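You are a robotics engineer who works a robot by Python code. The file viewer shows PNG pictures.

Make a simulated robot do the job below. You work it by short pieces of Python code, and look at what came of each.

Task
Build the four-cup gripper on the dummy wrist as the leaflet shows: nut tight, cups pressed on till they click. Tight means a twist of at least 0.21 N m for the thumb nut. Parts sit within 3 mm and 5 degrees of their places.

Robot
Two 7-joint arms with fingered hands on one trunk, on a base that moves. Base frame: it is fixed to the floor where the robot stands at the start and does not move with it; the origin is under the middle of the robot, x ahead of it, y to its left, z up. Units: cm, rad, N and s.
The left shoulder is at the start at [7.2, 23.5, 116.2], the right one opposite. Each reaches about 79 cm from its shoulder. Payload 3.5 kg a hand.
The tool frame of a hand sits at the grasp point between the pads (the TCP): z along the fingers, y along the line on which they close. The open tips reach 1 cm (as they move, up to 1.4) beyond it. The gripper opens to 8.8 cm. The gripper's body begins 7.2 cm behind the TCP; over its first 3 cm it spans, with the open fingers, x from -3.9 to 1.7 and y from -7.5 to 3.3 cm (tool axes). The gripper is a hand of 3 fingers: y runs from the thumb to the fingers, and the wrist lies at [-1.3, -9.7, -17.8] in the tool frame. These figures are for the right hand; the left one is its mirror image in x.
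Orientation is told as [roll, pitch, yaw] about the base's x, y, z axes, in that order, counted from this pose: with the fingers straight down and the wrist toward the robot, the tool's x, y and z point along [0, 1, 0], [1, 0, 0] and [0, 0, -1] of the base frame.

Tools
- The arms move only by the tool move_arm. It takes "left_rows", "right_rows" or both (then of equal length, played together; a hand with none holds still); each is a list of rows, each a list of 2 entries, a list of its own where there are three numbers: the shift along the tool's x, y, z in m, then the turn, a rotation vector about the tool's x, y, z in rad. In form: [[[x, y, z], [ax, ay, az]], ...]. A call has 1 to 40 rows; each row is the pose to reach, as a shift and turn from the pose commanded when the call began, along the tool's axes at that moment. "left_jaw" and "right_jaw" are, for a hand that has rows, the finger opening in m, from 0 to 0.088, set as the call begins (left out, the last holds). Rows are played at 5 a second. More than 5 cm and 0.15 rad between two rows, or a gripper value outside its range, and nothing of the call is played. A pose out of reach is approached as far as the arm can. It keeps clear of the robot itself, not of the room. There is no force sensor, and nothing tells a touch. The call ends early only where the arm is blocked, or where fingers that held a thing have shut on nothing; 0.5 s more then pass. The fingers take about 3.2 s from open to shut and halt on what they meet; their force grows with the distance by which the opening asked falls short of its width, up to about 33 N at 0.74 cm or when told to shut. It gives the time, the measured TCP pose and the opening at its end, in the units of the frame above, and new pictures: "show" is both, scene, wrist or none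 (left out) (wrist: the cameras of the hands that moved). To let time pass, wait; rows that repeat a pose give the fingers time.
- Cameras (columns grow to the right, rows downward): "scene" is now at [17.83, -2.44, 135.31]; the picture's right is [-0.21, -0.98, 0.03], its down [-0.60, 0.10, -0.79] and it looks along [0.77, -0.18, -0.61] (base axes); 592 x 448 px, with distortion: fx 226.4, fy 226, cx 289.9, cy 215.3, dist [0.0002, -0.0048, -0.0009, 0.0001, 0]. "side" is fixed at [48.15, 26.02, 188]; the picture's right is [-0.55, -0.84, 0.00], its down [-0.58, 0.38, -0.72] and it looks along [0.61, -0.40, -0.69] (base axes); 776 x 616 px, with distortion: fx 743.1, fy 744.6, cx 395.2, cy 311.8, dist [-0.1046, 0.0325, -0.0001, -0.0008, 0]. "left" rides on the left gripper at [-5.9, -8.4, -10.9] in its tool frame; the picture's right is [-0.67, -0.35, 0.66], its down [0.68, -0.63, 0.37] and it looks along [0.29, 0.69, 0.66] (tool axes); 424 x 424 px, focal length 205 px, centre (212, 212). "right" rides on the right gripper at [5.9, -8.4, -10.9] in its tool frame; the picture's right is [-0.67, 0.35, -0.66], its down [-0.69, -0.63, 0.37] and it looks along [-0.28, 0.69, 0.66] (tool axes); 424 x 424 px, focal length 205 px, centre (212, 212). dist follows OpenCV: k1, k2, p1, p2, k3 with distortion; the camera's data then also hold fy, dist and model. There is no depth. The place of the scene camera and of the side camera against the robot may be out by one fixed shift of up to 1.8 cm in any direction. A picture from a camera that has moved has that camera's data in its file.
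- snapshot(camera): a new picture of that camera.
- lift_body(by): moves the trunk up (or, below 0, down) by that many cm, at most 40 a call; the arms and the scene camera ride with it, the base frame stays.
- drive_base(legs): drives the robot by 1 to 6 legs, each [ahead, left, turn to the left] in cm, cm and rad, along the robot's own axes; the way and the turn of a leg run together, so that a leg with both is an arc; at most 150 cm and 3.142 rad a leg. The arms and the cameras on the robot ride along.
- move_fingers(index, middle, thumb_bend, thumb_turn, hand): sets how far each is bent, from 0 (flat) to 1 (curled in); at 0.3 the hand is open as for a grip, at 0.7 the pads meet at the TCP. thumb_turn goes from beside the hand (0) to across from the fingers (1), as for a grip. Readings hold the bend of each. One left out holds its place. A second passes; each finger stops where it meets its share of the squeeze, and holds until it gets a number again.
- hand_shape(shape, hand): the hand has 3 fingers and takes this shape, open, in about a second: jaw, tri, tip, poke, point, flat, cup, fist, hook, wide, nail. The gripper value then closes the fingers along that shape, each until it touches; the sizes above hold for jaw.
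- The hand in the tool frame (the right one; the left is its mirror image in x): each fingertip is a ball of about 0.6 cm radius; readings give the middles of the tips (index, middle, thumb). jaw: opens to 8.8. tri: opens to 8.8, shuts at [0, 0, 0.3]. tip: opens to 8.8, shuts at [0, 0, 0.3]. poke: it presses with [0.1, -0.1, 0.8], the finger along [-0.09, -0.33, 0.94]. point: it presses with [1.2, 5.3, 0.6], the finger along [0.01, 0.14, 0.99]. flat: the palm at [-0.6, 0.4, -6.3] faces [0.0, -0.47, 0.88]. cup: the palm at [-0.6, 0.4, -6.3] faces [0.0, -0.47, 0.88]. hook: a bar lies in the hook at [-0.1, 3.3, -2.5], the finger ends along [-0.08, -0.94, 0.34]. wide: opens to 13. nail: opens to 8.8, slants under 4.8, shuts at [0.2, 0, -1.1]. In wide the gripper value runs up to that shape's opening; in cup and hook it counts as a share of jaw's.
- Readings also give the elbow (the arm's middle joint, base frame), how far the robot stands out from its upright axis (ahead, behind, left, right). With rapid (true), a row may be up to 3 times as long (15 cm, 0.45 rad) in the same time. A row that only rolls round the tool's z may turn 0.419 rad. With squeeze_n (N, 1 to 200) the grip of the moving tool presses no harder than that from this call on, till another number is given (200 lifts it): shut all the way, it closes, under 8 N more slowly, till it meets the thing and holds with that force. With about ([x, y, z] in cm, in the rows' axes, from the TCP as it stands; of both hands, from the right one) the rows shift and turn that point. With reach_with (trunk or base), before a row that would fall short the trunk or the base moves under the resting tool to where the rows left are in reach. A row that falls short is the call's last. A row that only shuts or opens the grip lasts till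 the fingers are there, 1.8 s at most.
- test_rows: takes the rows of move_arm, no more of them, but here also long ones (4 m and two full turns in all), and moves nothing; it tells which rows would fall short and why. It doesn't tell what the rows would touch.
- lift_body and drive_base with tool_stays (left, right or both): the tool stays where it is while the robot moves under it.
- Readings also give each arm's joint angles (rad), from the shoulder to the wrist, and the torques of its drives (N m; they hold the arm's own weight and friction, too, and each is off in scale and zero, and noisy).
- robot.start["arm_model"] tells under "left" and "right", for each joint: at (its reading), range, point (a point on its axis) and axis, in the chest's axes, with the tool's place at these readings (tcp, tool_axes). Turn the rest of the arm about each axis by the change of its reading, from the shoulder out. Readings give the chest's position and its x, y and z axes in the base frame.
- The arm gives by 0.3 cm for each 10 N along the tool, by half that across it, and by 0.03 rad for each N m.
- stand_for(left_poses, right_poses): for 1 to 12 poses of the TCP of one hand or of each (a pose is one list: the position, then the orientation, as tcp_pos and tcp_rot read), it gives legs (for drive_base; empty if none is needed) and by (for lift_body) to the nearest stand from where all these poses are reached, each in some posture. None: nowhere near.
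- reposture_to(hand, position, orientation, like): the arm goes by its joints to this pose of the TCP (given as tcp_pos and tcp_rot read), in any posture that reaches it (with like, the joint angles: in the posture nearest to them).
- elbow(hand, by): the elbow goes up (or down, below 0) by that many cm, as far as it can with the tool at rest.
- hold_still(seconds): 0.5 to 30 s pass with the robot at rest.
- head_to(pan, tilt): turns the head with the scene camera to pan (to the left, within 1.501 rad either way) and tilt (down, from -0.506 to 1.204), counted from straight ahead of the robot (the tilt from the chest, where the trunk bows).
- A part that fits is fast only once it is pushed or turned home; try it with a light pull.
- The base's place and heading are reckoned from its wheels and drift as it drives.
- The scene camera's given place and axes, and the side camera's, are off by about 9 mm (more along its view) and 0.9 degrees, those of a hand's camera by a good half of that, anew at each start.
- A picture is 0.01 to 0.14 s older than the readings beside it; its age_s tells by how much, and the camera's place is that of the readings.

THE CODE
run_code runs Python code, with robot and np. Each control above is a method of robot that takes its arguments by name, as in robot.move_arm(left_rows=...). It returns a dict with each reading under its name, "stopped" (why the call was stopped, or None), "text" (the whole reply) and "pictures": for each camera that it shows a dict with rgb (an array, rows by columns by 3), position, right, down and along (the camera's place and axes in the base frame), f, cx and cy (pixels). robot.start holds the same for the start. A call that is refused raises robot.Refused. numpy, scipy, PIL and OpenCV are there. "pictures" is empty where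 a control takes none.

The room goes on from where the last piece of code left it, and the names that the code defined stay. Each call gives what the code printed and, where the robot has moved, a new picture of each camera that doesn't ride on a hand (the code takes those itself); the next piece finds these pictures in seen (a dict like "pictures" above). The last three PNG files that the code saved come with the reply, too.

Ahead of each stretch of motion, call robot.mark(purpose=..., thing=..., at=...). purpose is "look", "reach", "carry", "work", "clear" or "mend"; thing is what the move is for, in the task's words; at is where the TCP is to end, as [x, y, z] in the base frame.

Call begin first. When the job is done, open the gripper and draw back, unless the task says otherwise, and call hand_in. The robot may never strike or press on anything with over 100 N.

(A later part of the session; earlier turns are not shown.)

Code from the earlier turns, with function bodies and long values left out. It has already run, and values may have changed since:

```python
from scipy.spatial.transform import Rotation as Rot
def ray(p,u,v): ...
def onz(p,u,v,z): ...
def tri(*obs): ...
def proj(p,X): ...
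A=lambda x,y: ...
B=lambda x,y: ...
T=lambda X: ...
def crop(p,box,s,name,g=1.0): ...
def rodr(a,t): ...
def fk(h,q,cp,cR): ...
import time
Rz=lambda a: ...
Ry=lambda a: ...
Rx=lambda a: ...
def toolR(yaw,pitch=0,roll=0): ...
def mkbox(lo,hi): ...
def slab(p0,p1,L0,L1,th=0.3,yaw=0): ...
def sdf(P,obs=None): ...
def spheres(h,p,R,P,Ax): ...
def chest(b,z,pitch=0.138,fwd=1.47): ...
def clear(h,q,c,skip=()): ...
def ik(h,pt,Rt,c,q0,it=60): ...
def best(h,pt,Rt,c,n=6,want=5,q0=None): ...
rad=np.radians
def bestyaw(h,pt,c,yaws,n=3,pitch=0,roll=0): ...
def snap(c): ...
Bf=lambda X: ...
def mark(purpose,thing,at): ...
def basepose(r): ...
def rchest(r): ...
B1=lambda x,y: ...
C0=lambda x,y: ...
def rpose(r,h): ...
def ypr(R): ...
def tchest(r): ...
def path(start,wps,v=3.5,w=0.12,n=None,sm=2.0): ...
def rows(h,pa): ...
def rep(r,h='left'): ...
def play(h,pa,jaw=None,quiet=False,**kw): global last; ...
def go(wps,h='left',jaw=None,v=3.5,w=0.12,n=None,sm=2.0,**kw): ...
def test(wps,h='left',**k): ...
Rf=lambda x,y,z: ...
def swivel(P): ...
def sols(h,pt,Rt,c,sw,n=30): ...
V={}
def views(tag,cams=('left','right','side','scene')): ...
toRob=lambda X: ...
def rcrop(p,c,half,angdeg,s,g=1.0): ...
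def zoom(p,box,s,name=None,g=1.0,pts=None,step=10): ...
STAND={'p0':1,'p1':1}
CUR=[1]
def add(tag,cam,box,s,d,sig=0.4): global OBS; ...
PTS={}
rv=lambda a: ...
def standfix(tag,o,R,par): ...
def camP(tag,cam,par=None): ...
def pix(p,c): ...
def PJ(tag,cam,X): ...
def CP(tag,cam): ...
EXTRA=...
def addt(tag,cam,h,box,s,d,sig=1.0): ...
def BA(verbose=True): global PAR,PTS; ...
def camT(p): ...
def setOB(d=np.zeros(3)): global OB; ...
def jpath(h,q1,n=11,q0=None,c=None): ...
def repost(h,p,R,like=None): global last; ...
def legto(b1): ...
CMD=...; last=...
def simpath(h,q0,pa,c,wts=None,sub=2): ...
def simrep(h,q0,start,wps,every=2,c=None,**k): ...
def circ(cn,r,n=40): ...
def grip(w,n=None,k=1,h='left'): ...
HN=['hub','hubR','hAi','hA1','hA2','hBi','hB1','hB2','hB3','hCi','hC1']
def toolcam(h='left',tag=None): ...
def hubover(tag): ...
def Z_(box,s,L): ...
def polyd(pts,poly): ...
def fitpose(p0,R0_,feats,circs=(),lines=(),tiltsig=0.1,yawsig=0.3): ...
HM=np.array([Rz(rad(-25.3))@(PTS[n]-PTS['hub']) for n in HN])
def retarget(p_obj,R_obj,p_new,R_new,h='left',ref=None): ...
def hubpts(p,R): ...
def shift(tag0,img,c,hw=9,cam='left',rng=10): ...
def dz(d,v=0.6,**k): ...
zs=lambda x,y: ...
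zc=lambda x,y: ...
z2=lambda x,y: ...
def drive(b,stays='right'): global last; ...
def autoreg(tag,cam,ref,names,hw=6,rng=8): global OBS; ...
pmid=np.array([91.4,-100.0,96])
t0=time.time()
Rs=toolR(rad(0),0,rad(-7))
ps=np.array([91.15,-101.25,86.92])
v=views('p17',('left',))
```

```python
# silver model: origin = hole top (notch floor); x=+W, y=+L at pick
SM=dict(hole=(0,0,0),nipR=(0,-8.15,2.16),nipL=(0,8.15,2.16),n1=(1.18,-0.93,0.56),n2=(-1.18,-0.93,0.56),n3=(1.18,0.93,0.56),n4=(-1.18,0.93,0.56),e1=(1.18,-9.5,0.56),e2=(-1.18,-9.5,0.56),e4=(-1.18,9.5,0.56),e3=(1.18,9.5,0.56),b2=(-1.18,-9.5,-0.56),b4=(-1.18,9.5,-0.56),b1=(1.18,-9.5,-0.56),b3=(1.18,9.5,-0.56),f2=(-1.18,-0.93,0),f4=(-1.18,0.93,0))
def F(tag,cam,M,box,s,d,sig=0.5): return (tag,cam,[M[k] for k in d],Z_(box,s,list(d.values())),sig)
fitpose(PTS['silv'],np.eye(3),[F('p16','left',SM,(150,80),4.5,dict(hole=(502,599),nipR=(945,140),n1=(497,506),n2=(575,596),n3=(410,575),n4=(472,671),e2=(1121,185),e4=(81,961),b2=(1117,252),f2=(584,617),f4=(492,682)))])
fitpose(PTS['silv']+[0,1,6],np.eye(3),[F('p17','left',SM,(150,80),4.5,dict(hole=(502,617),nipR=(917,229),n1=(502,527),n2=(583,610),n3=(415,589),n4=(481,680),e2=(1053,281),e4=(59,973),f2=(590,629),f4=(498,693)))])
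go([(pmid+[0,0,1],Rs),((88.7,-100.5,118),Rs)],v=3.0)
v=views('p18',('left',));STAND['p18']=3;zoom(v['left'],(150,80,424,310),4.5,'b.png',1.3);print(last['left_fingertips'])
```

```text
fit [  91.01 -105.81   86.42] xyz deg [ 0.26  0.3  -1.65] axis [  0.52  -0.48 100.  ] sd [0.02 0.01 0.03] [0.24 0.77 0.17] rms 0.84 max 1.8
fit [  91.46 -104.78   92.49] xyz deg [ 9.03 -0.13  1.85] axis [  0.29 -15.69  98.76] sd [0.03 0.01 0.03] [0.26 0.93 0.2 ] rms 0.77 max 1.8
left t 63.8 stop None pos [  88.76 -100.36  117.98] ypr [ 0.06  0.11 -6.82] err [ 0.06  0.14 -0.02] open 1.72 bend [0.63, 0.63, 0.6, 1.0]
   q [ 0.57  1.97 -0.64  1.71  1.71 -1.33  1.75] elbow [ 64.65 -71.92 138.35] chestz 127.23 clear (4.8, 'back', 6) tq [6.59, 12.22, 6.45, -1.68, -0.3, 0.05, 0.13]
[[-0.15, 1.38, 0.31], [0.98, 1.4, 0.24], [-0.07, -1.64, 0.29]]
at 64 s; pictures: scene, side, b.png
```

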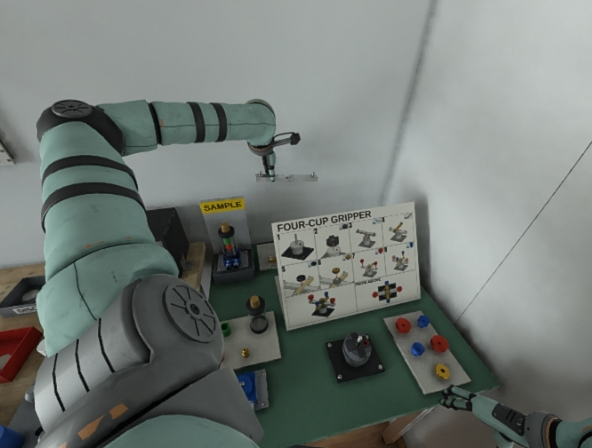

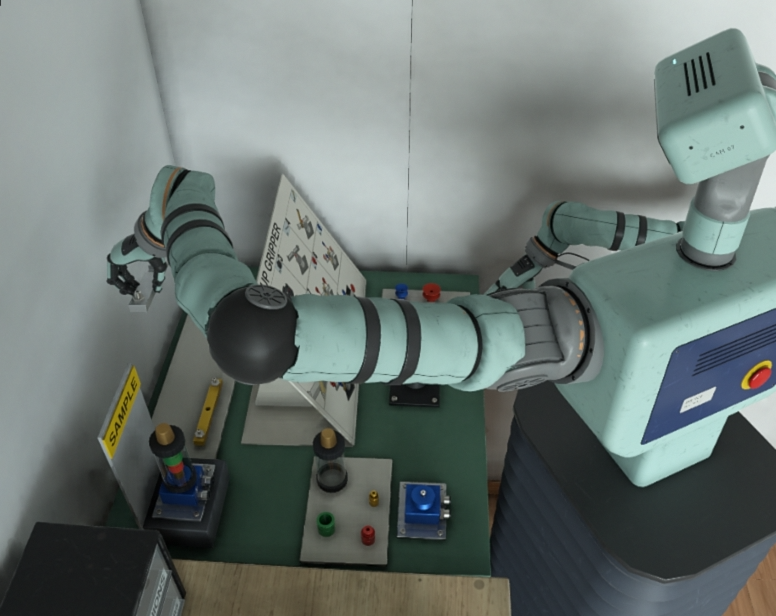

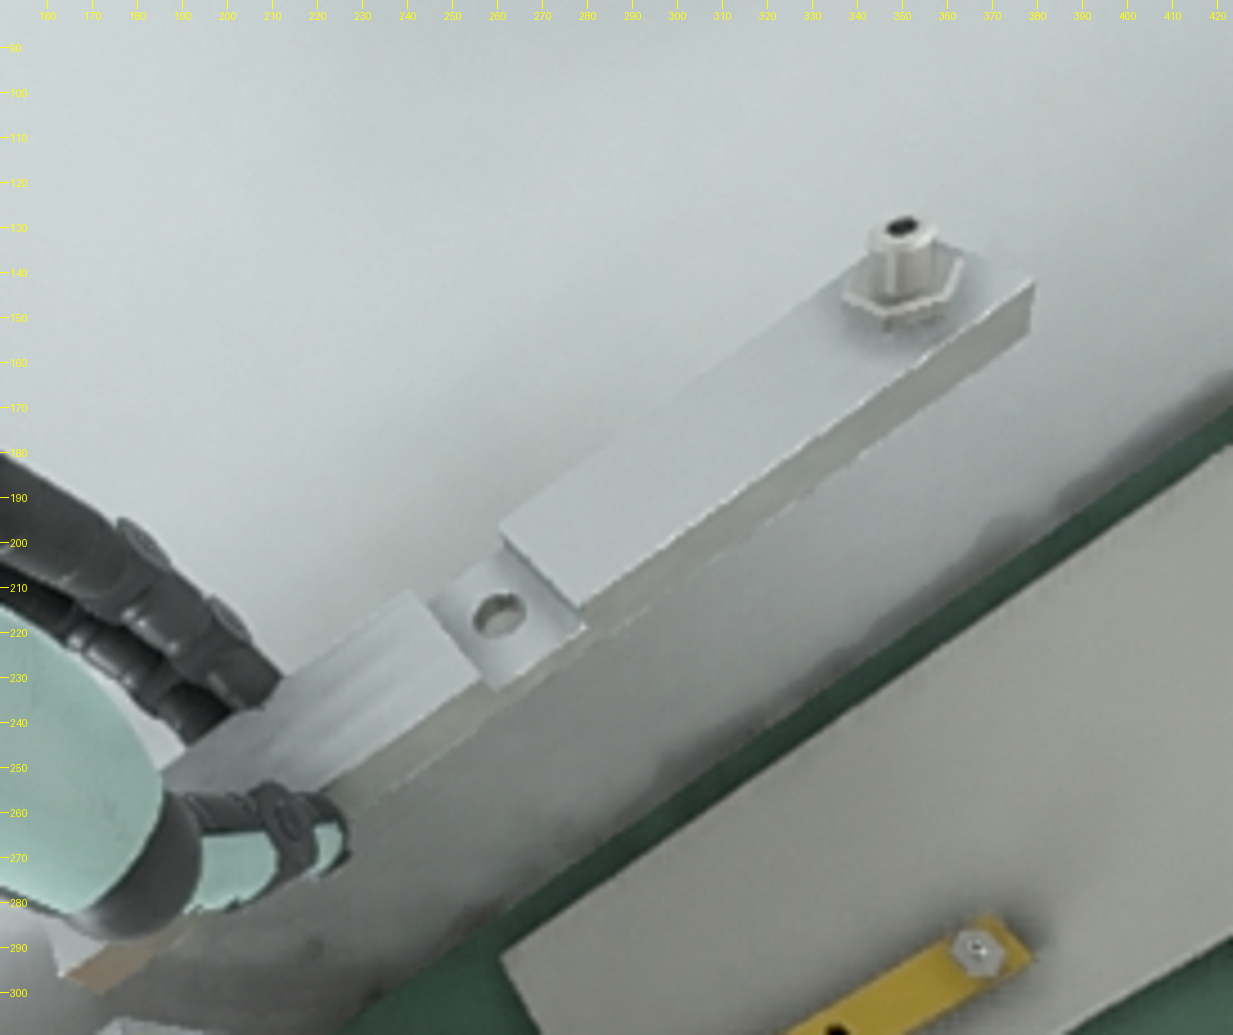

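```python
pb,Rb=fitpose(PTS['silv']+[-2,1,30],np.eye(3),[F('p18','left',SM,(150,80),4.5,dict(hole=(499,615),nipR=(902,227),n1=(498,526),n2=(580,608),n3=(412,588),n4=(478,679),e2=(1036,281),e4=(60,975),b2=(1030,331),b4=(102,995),f2=(586,627),f4=(496,691)))])
tip=PTS['tip'].copy();Rbt=Rz(rad(-180.5))
tg=retarget(pb,Rb,tip+[0,0,1.9],Rbt,ref=rpose(last,'left'));print(tg[0],ypr(tg[1]))
wps=[((70,-110,117.5),toolR(rad(-90),0,rad(-15))),((55,-118,105),toolR(rad(-168),0,rad(-16))),tg]
simrep('left',last['left_joint angles'],CMD['left'],wps,0);test(wps)
pc,Rc=rpose(last,'left');BT=(np.array([[x,y,-0.56] for x in (-1.2,1.2) for y in np.linspace(-9.5,9.5,11)])@Rb.T+pb-pc)@Rc
print(min((round(float(d.min()),1),n) for p,R in path(CMD['left'],wps) for n,d in sdf(BT@R.T+p).items()))
```

```text
fit [  88.86 -105.02  116.85] xyz deg [ 9.06 -0.08  2.9 ] axis [  0.65 -15.73  98.75] sd [0.02 0.01 0.03] [0.21 0.79 0.16] rms 0.86 max 2.2
[  49.74 -118.18   97.65] [176.66  -0.25 -15.87]
min clear (5.2, 'back', 6) limit margins [1.72 0.49 1.52 0.65 0.18 0.96 1.3 ] max step [0.03 0.08 0.03 0.04 0.1  0.11 0.17] end [ 1.    0.83 -1.04  1.45  2.56 -1.91 -0.67]
left hand would fall short: row 28 (row 28: joint 6, 7 at its end (1 is at the shoulder); short by 1.5 cm and 3.456 rad; another posture of the arm reaches the last pose; with reach_with the robot looks for a place from which the rows are in reach)
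left fingertips at the last pose, as now bent (base frame): [[123.5, -30.9, 97.4], [124.5, -31.7, 97.2], [125.6, -28.8, 97.4]]
(3.7, 'leaf')
at 64 s; pictures: scene, side
```

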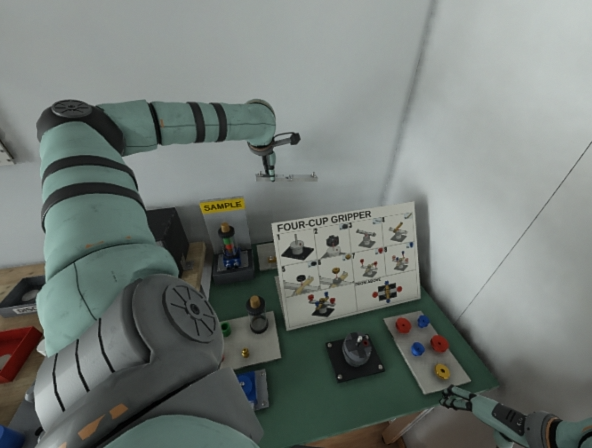

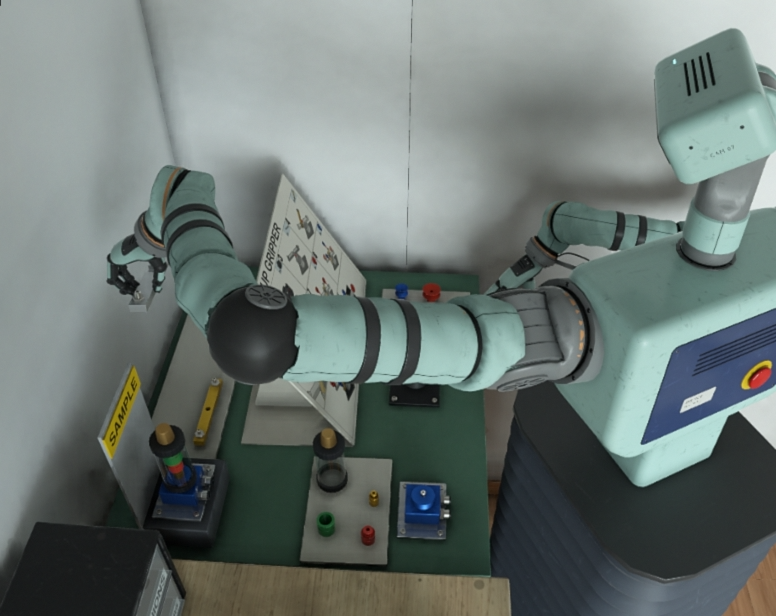

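```python
def rows(h,pa):
    p0,Rr=CMD[h];out=[];prev=np.zeros(3)
    for p,R in pa:
        a=Rot.from_matrix(Rr.T@R).as_rotvec();n=np.linalg.norm(a)
        if n>1e-6:
            a=min([a+k*2*np.pi*a/n for k in (-1,0,1)],key=lambda b:np.linalg.norm(b-prev))
        prev=a;out.append([(Rr.T@(p-p0)/100).tolist(),a.tolist()])
    return out
def test(wps,h='left',**k):
    pa=path(CMD[h],wps,**k)
    if len(pa)>40: pa=[pa[int(i)] for i in np.linspace(0,len(pa)-1,40)]
    t=robot.test_rows(**{h+'_rows':rows(h,pa)})['text'].split('\n')[0];print(t);return t.startswith('every row')
def boxpts(M,p,R,edges):
    return np.vstack([np.linspace(M[a],M[b],n) for a,b,n in edges])@R.T+p
SE=[('e1','n1',9),('e2','n2',9),('e3','n3',9),('e4','n4',9),('b1','b3',19),('b2','b4',19),('hole','hole',1),('nipL','nipR',2)]
def show3(tag,X,lbox=(150,80,424,340),rbox=(170,0,340,150),extra=('tip','flange','sFL','sFR','sNL','sNR')):
    X=np.vstack([X]+[PTS[n] for n in extra]);v=V[tag]
    zoom(v['left'],lbox,4.5 if lbox[2]-lbox[0]>200 else 7,'a.png',1.3,PJ(tag,'left',X))
    zoom(v['right'],rbox,7,'b.png',1.4,PJ(tag,'right',X))
if test(wps):
    go(wps,w=0.11)
    v=views('p19');STAND['p19']=3
    show3('p19',boxpts(SM,tip+[0,0,1.9],Rbt,SE))
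```

```text
every row is in reach
left t 70.6 stop None pos [  49.7  -118.15   97.74] ypr [176.83  -0.29 -16.04] err [-0.04  0.03  0.09] open 1.65 bend [0.62, 0.62, 0.61, 1.0]
   q [ 1.    0.85 -1.05  1.48  2.56 -1.89 -0.67] elbow [ 64.68 -96.84 118.42] chestz 127.17 clear (6.5, 'leaf', 19) tq [13.04, 5.89, 5.75, 1.86, 0.54, 0.24, 0.14]
at 71 s; pictures: scene, side, a.png, b.png
```

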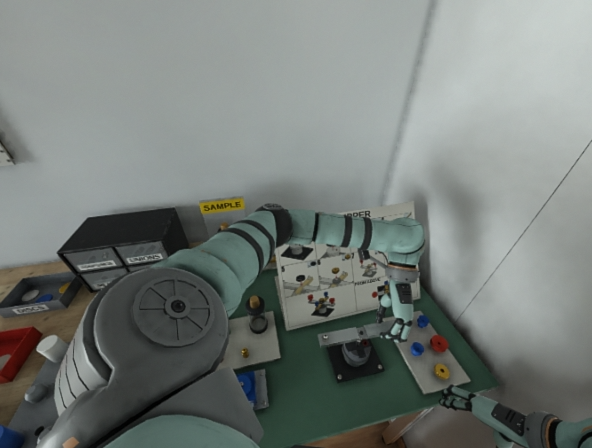

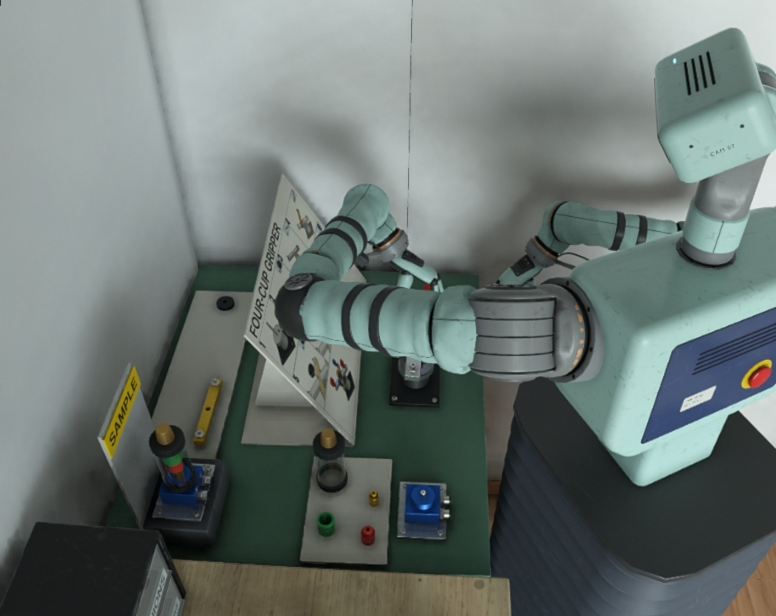

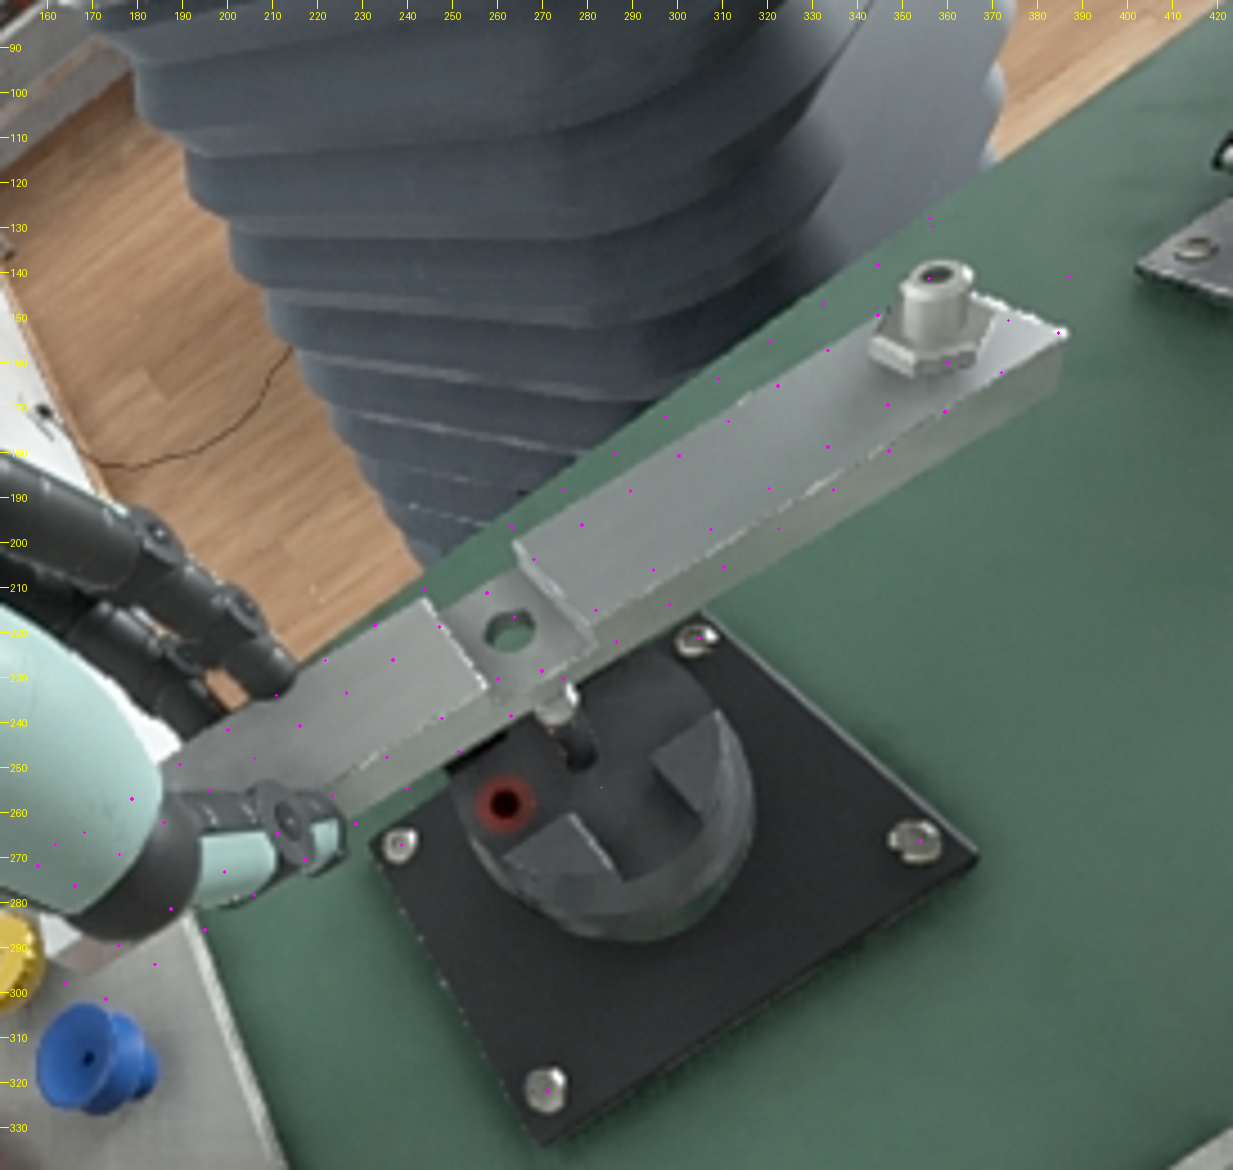

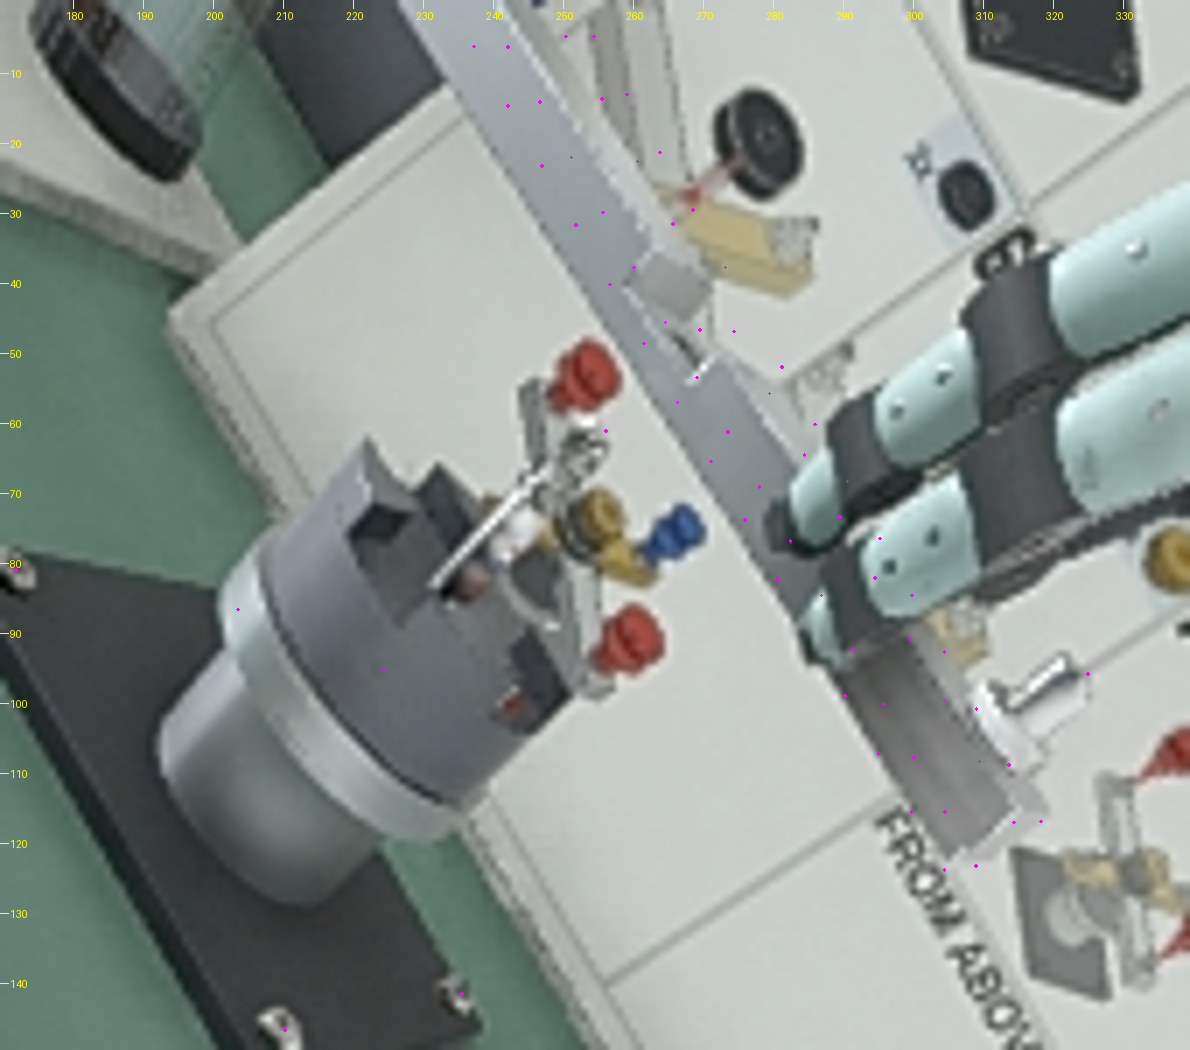

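```python
add('p19','left',(150,80),4.5,dict(sNL=(696,639),sFL=(916,841),sFR=(546,1090),sNR=(400,845),blueA=(88,1058)))
autoreg('p19','right','p7',['sNL','sNR','sFR','picL','lBL'])
BA(['tip','flange'])
fl_=[F('p19','left',SM,(150,80),4.5,dict(hole=(510,630),nipR=(936,275),n1=(511,541),n2=(592,626),n3=(426,597),n4=(487,690),e2=(1069,333),b2=(1056,384),f2=(597,644),f4=(503,703))),
 F('p19','right',SM,(170,0),7,dict(b3=(950,858),e3=(1010,812),e4=(1046,806),n1=(650,255),n3=(716,358)),0.8)]
ln=[('p19','right',SM['b1'],SM['b3'],Z_((170,0),7,[(398,0),(448,80),(568,265),(650,392),(760,560),(880,750)]),0.5)]
pb,Rb=fitpose(tip+[0,0,1.9],Rbt,fl_,lines=ln)
fitpose(tip+[0,0,1.9],Rbt,fl_[:1])
HMd=dict(zip(HN,HM));HMd.update(hDi=(0.95,1.27,0.6),hD1=(0.95,2.68,0.6),hD2=(2.52,1.27,0.6),hBi=(-0.95,1.27,0.6),hB1=(-2.52,1.27,0.6),hB2=(-0.95,2.68,0.6))
fitpose(PTS['flange']+[0,0,1.88],Rz(rad(-90)),[F('p19','left',HMd,(150,80),4.5,dict(hubR=(505,803),hDi=(571,815),hD1=(620,879),hD2=(503,860),hBi=(651,759),hB1=(716,711),hB2=(703,820)))],tiltsig=0.002)
show3('p19',boxpts(SM,pb,Rb,SE))
```

```text
lBL [-0.25  0.  ] 0.98; sNL [-0.5  -0.75] 0.93; sNR [-0.5  -0.75] 0.93; sFR [-0.5 -0.5] 0.93; picL [-0.5  -0.25] 0.99; 
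rms 0.28914627931539955 big [(('p0', 'side', 'backC'), array([1.7 , 0.14])), (('p1', 'right', 'lTR'), array([-1.2 ,  0.37])), (('p13', 'left', 'n2'), array([1.41, 0.09])), (('p2', 'right', 'tip'), array([1.29, 0.61])), (('p1', 'left', 'tool'), array([-2.56, -1.68]))]
('m', 'side') [-0.94 -0.54  0.42] [-0.11  0.84  0.25]
('m', 'scene') [-0.39  0.69  0.48] [-0.22  0.65 -0.16]
('m', 'left') [ 0.42 -0.14 -1.24] [-0.17 -0.05 -0.03]
('m', 'right') [ 0.56 -0.15 -0.29] [-0.08 -0.11  0.15]
('st', 1) [ 0.03 -0.26 -0.  ] [-0.26]
('st', 2) [ 0.05  0.06 -0.  ] [-0.04]
flange [  49.88 -113.4    89.92] [0.07 0.07 0.08]
tip [  49.88 -113.4    95.36] [0.07 0.07 0.09]
fit [  49.9  -113.52   97.02] xyz deg [  3.13   0.28 177.38] axis [-0.23  5.48 99.85] sd [0.02 0.01 0.02] [0.14 0.7  0.16] rms 1.16 max 3.6
fit [  49.7  -113.45   96.73] xyz deg [  1.74  -0.23 176.4 ] axis [ 0.59  3.   99.95] sd [0.08 0.03 0.12] [0.77 1.07 0.48] rms 0.99 max 2.3
fit [  50.09 -113.52   92.23] xyz deg [ -0.01   0.   -90.34] axis [  0.02  -0.01 100.  ] sd [0.07 0.03 0.16] [0.11 0.11 0.51] rms 1.02 max 1.8
at 71 s; pictures: a.png, b.png
```

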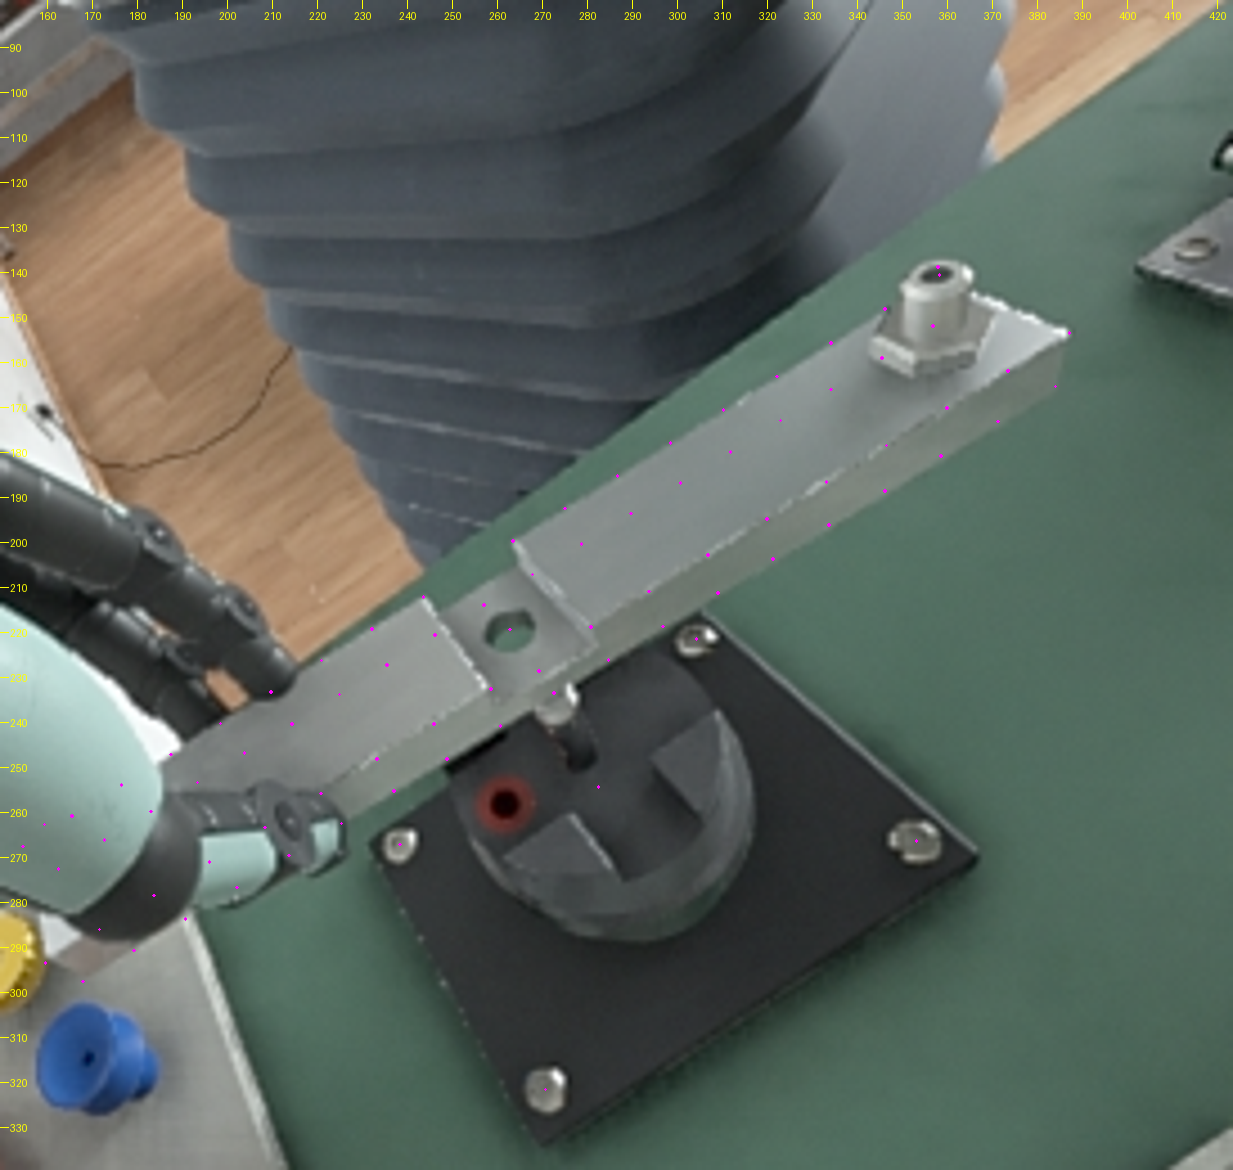

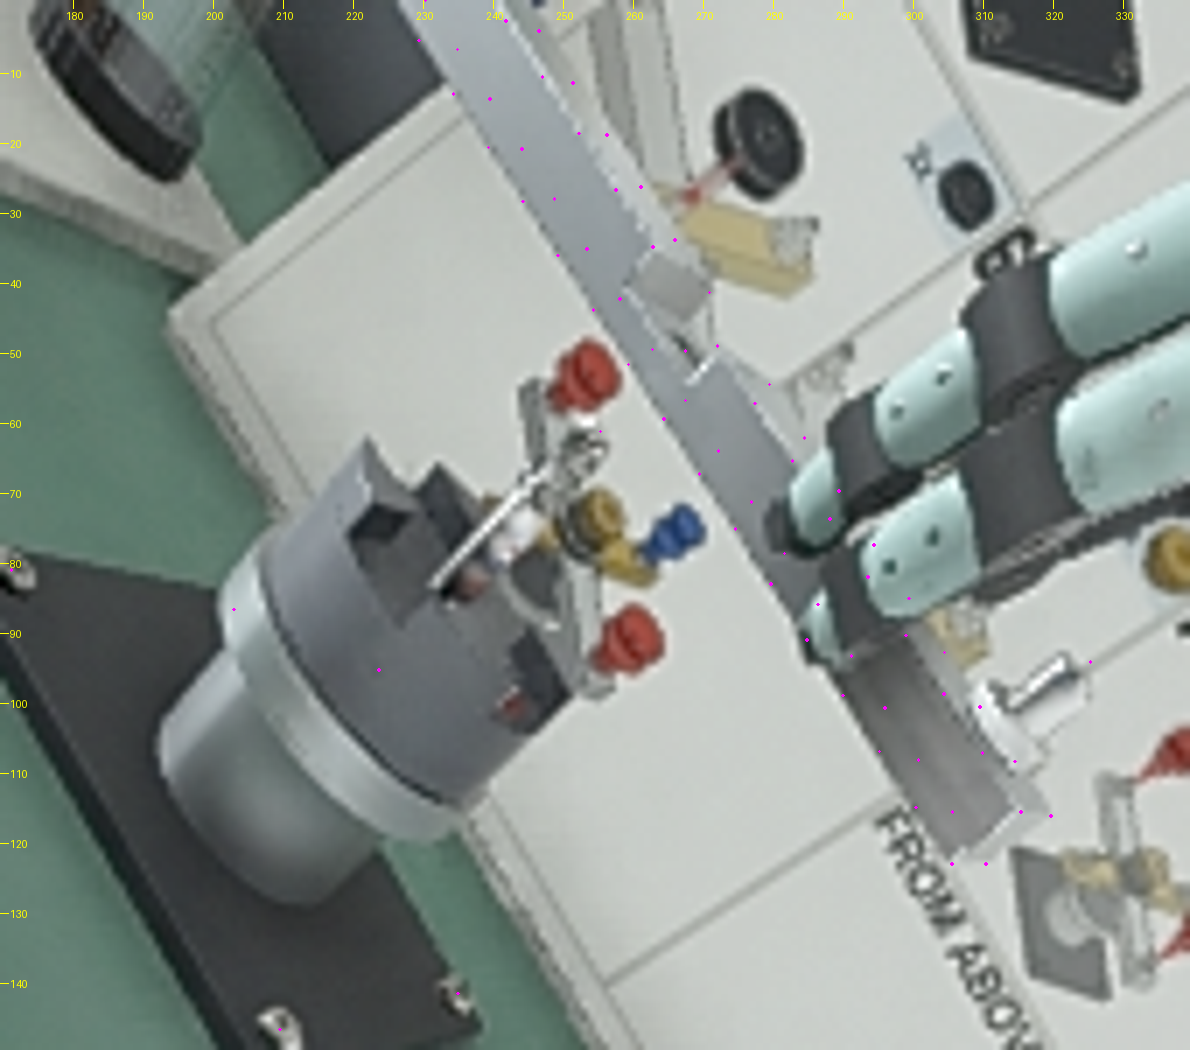

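```python
tip=PTS['tip'].copy()
tg=retarget(pb+[-0.02,0.03,-0.02],Rb,tip+[0,0,0.62],Rbt);print(tg[0],ypr(tg[1]))
go([tg],v=0.5,w=0.025)
v=views('p20');STAND['p20']=3
show3('p20',boxpts(SM,tip+[0,0,0.62],Rbt,SE))
zoom(v['left'],(235,190,315,270),12,'c.png',1.2,PJ('p20','left',[tip,tip+[0,0,.62]]))
```

```text
[  49.92 -118.13   96.38] [178.81  -0.57 -19.  ]
left t 72.1 stop None pos [  49.84 -118.2    96.45] ypr [178.66  -0.57 -19.08] err [-0.08 -0.08  0.07] open 1.65 bend [0.62, 0.62, 0.61, 1.0]
   q [ 1.    0.82 -1.08  1.41  2.58 -1.9  -0.66] elbow [ 64.41 -97.39 118.1 ] chestz 127.17 clear (6.6, 'leaf', 19) tq [13.49, 4.92, 5.38, 1.71, 0.63, 0.1, 0.12]
at 72 s; pictures: scene, side, a.png, b.png, c.png
```

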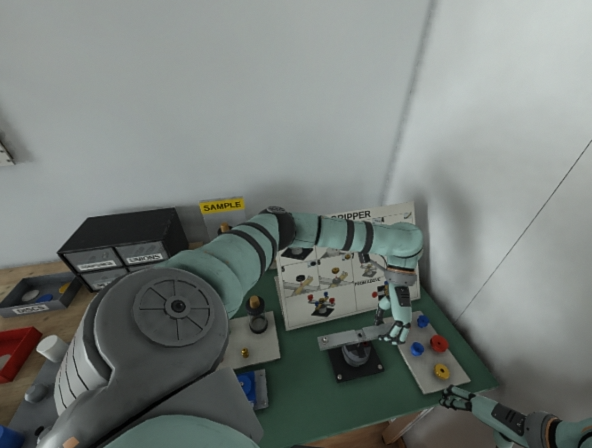

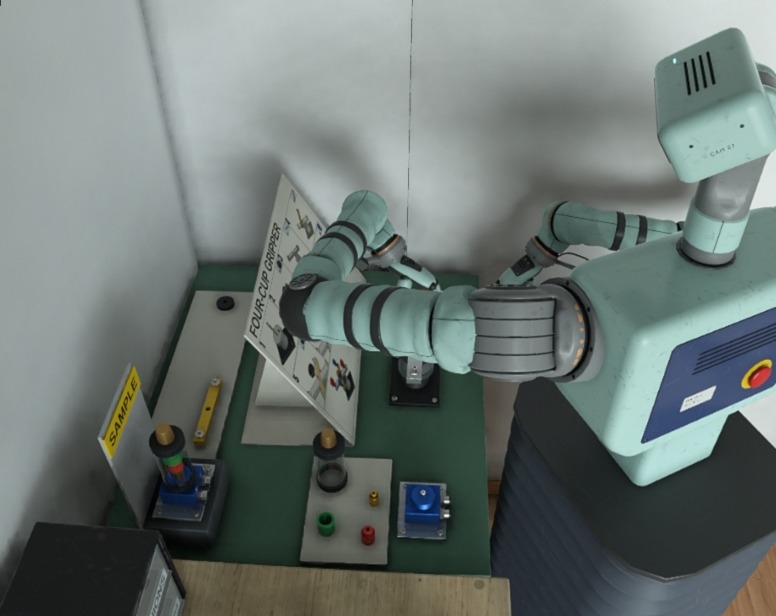

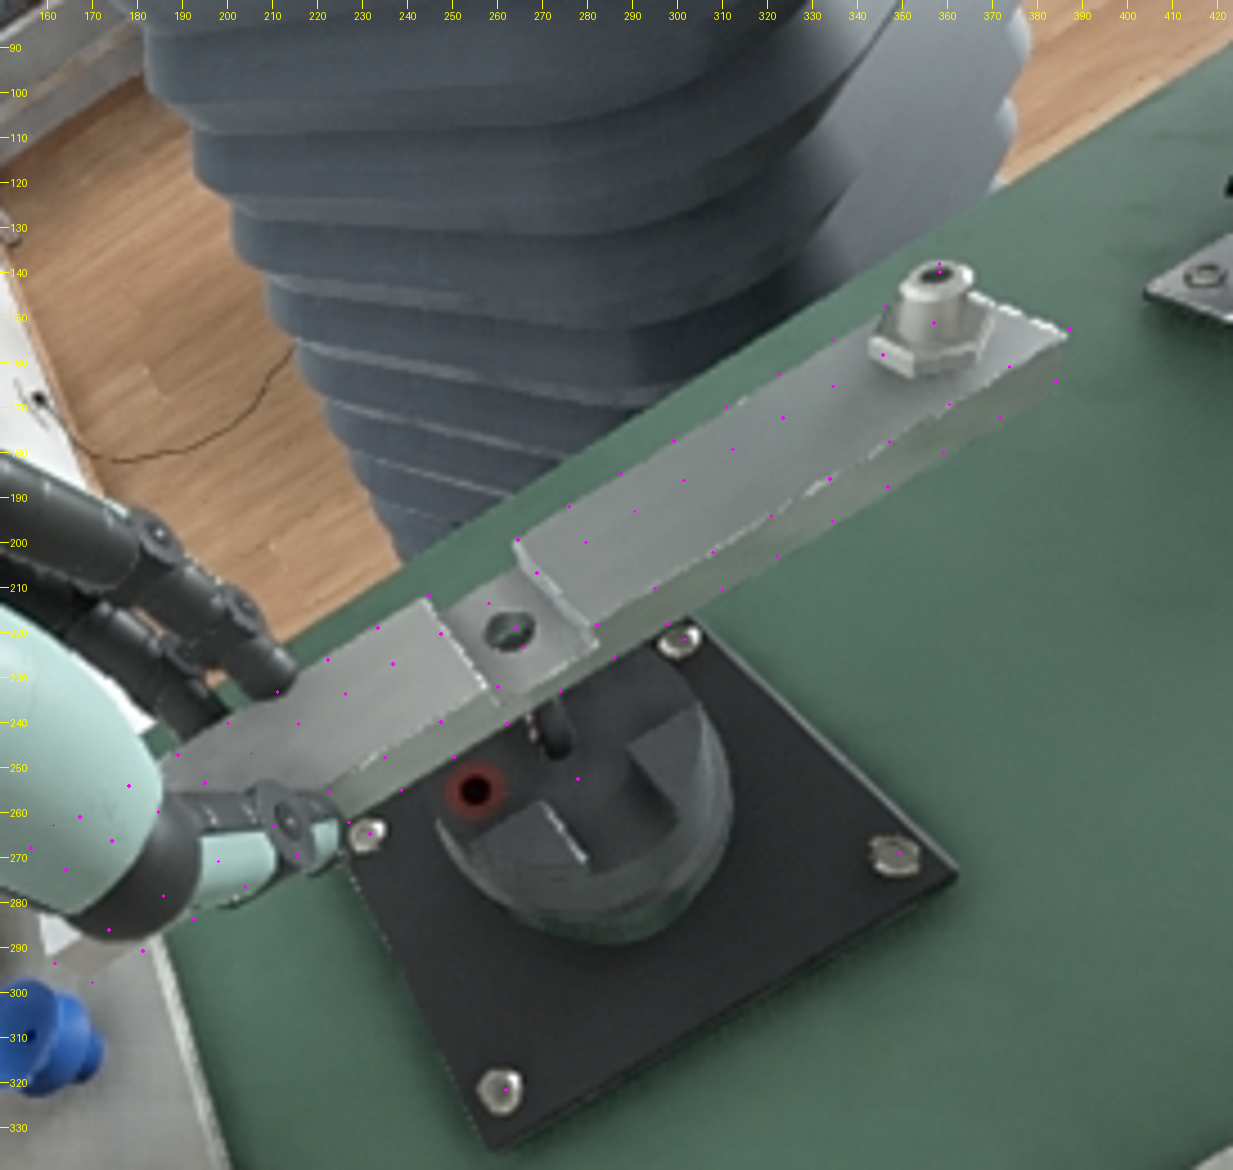

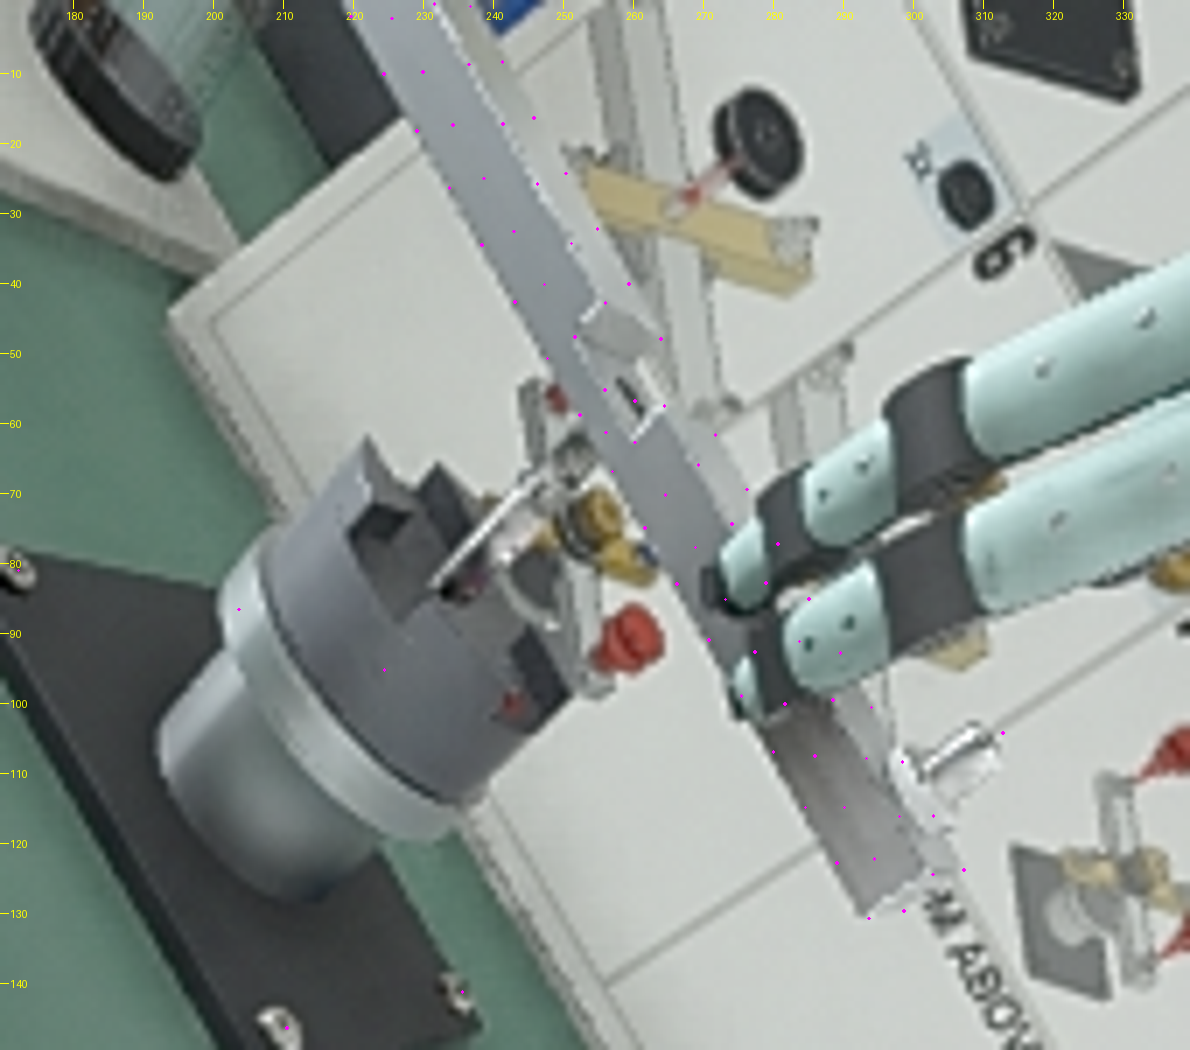

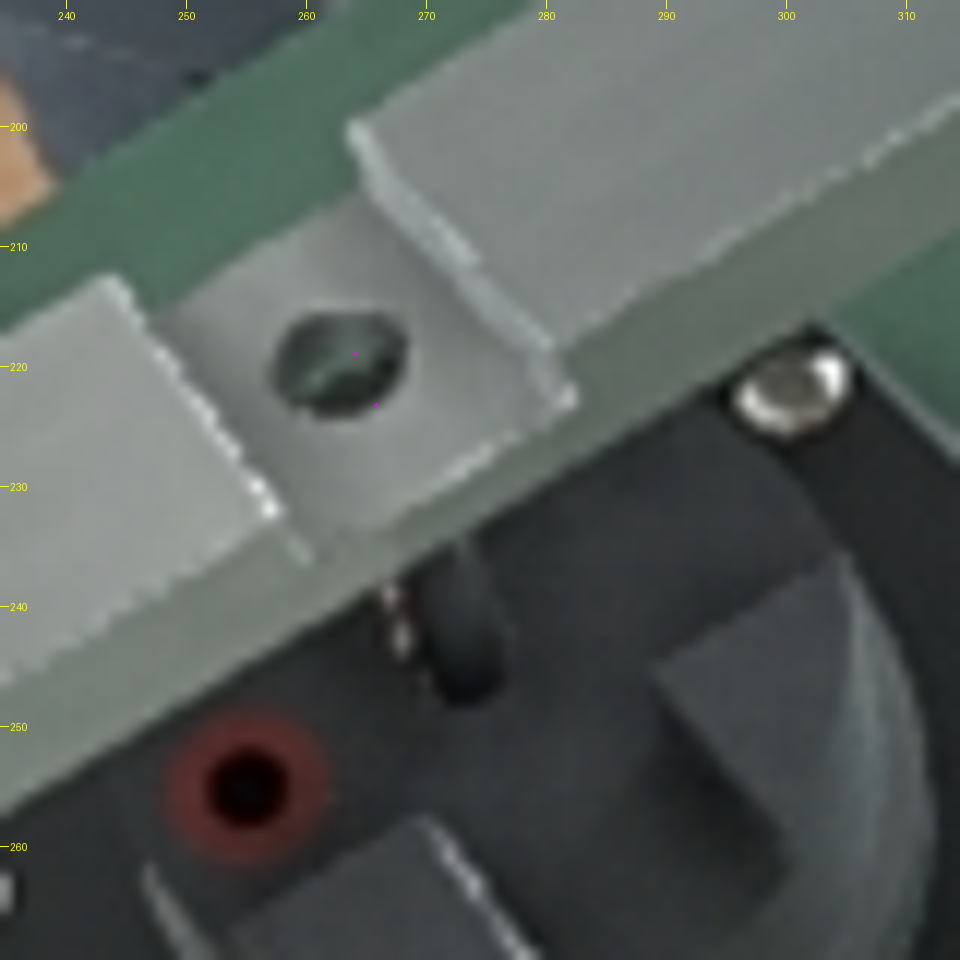

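```python
dz(-1.0,0.4)
im=snap('left');s_,m=shift('p20',im,(357,143));print(s_,m,shift('p20',im,(245,215),6))
if np.linalg.norm(s_)<4 and m>0.7 and not last['stopped']:
    dz(-1.85,0.7);print(shift('p20',snap('left'),(357,143)))
v=views('p21');STAND['p21']=3
show3('p21',boxpts(SM,tip+[0,0,0.62+CMD['left'][0][2]-tg[0][2]],Rbt,SE))
```

```text
left t 73.2 stop None pos [  49.92 -118.06   95.59] ypr [178.66  -0.57 -19.08] err [-0.    0.07  0.21] open 1.65 bend [0.62, 0.63, 0.6, 1.0]
   q [ 0.98  0.81 -1.08  1.39  2.56 -1.89 -0.68] elbow [ 64.19 -97.2  117.56] chestz 127.17 clear (6.6, 'leaf', 19) tq [12.82, 5.68, 5.73, 2.09, 0.52, 0.23, 0.12]
[-4.75 -0.25] 0.94 (array([-1.,  0.]), 0.96)
at 73 s; pictures: scene, side, a.png, b.png
```

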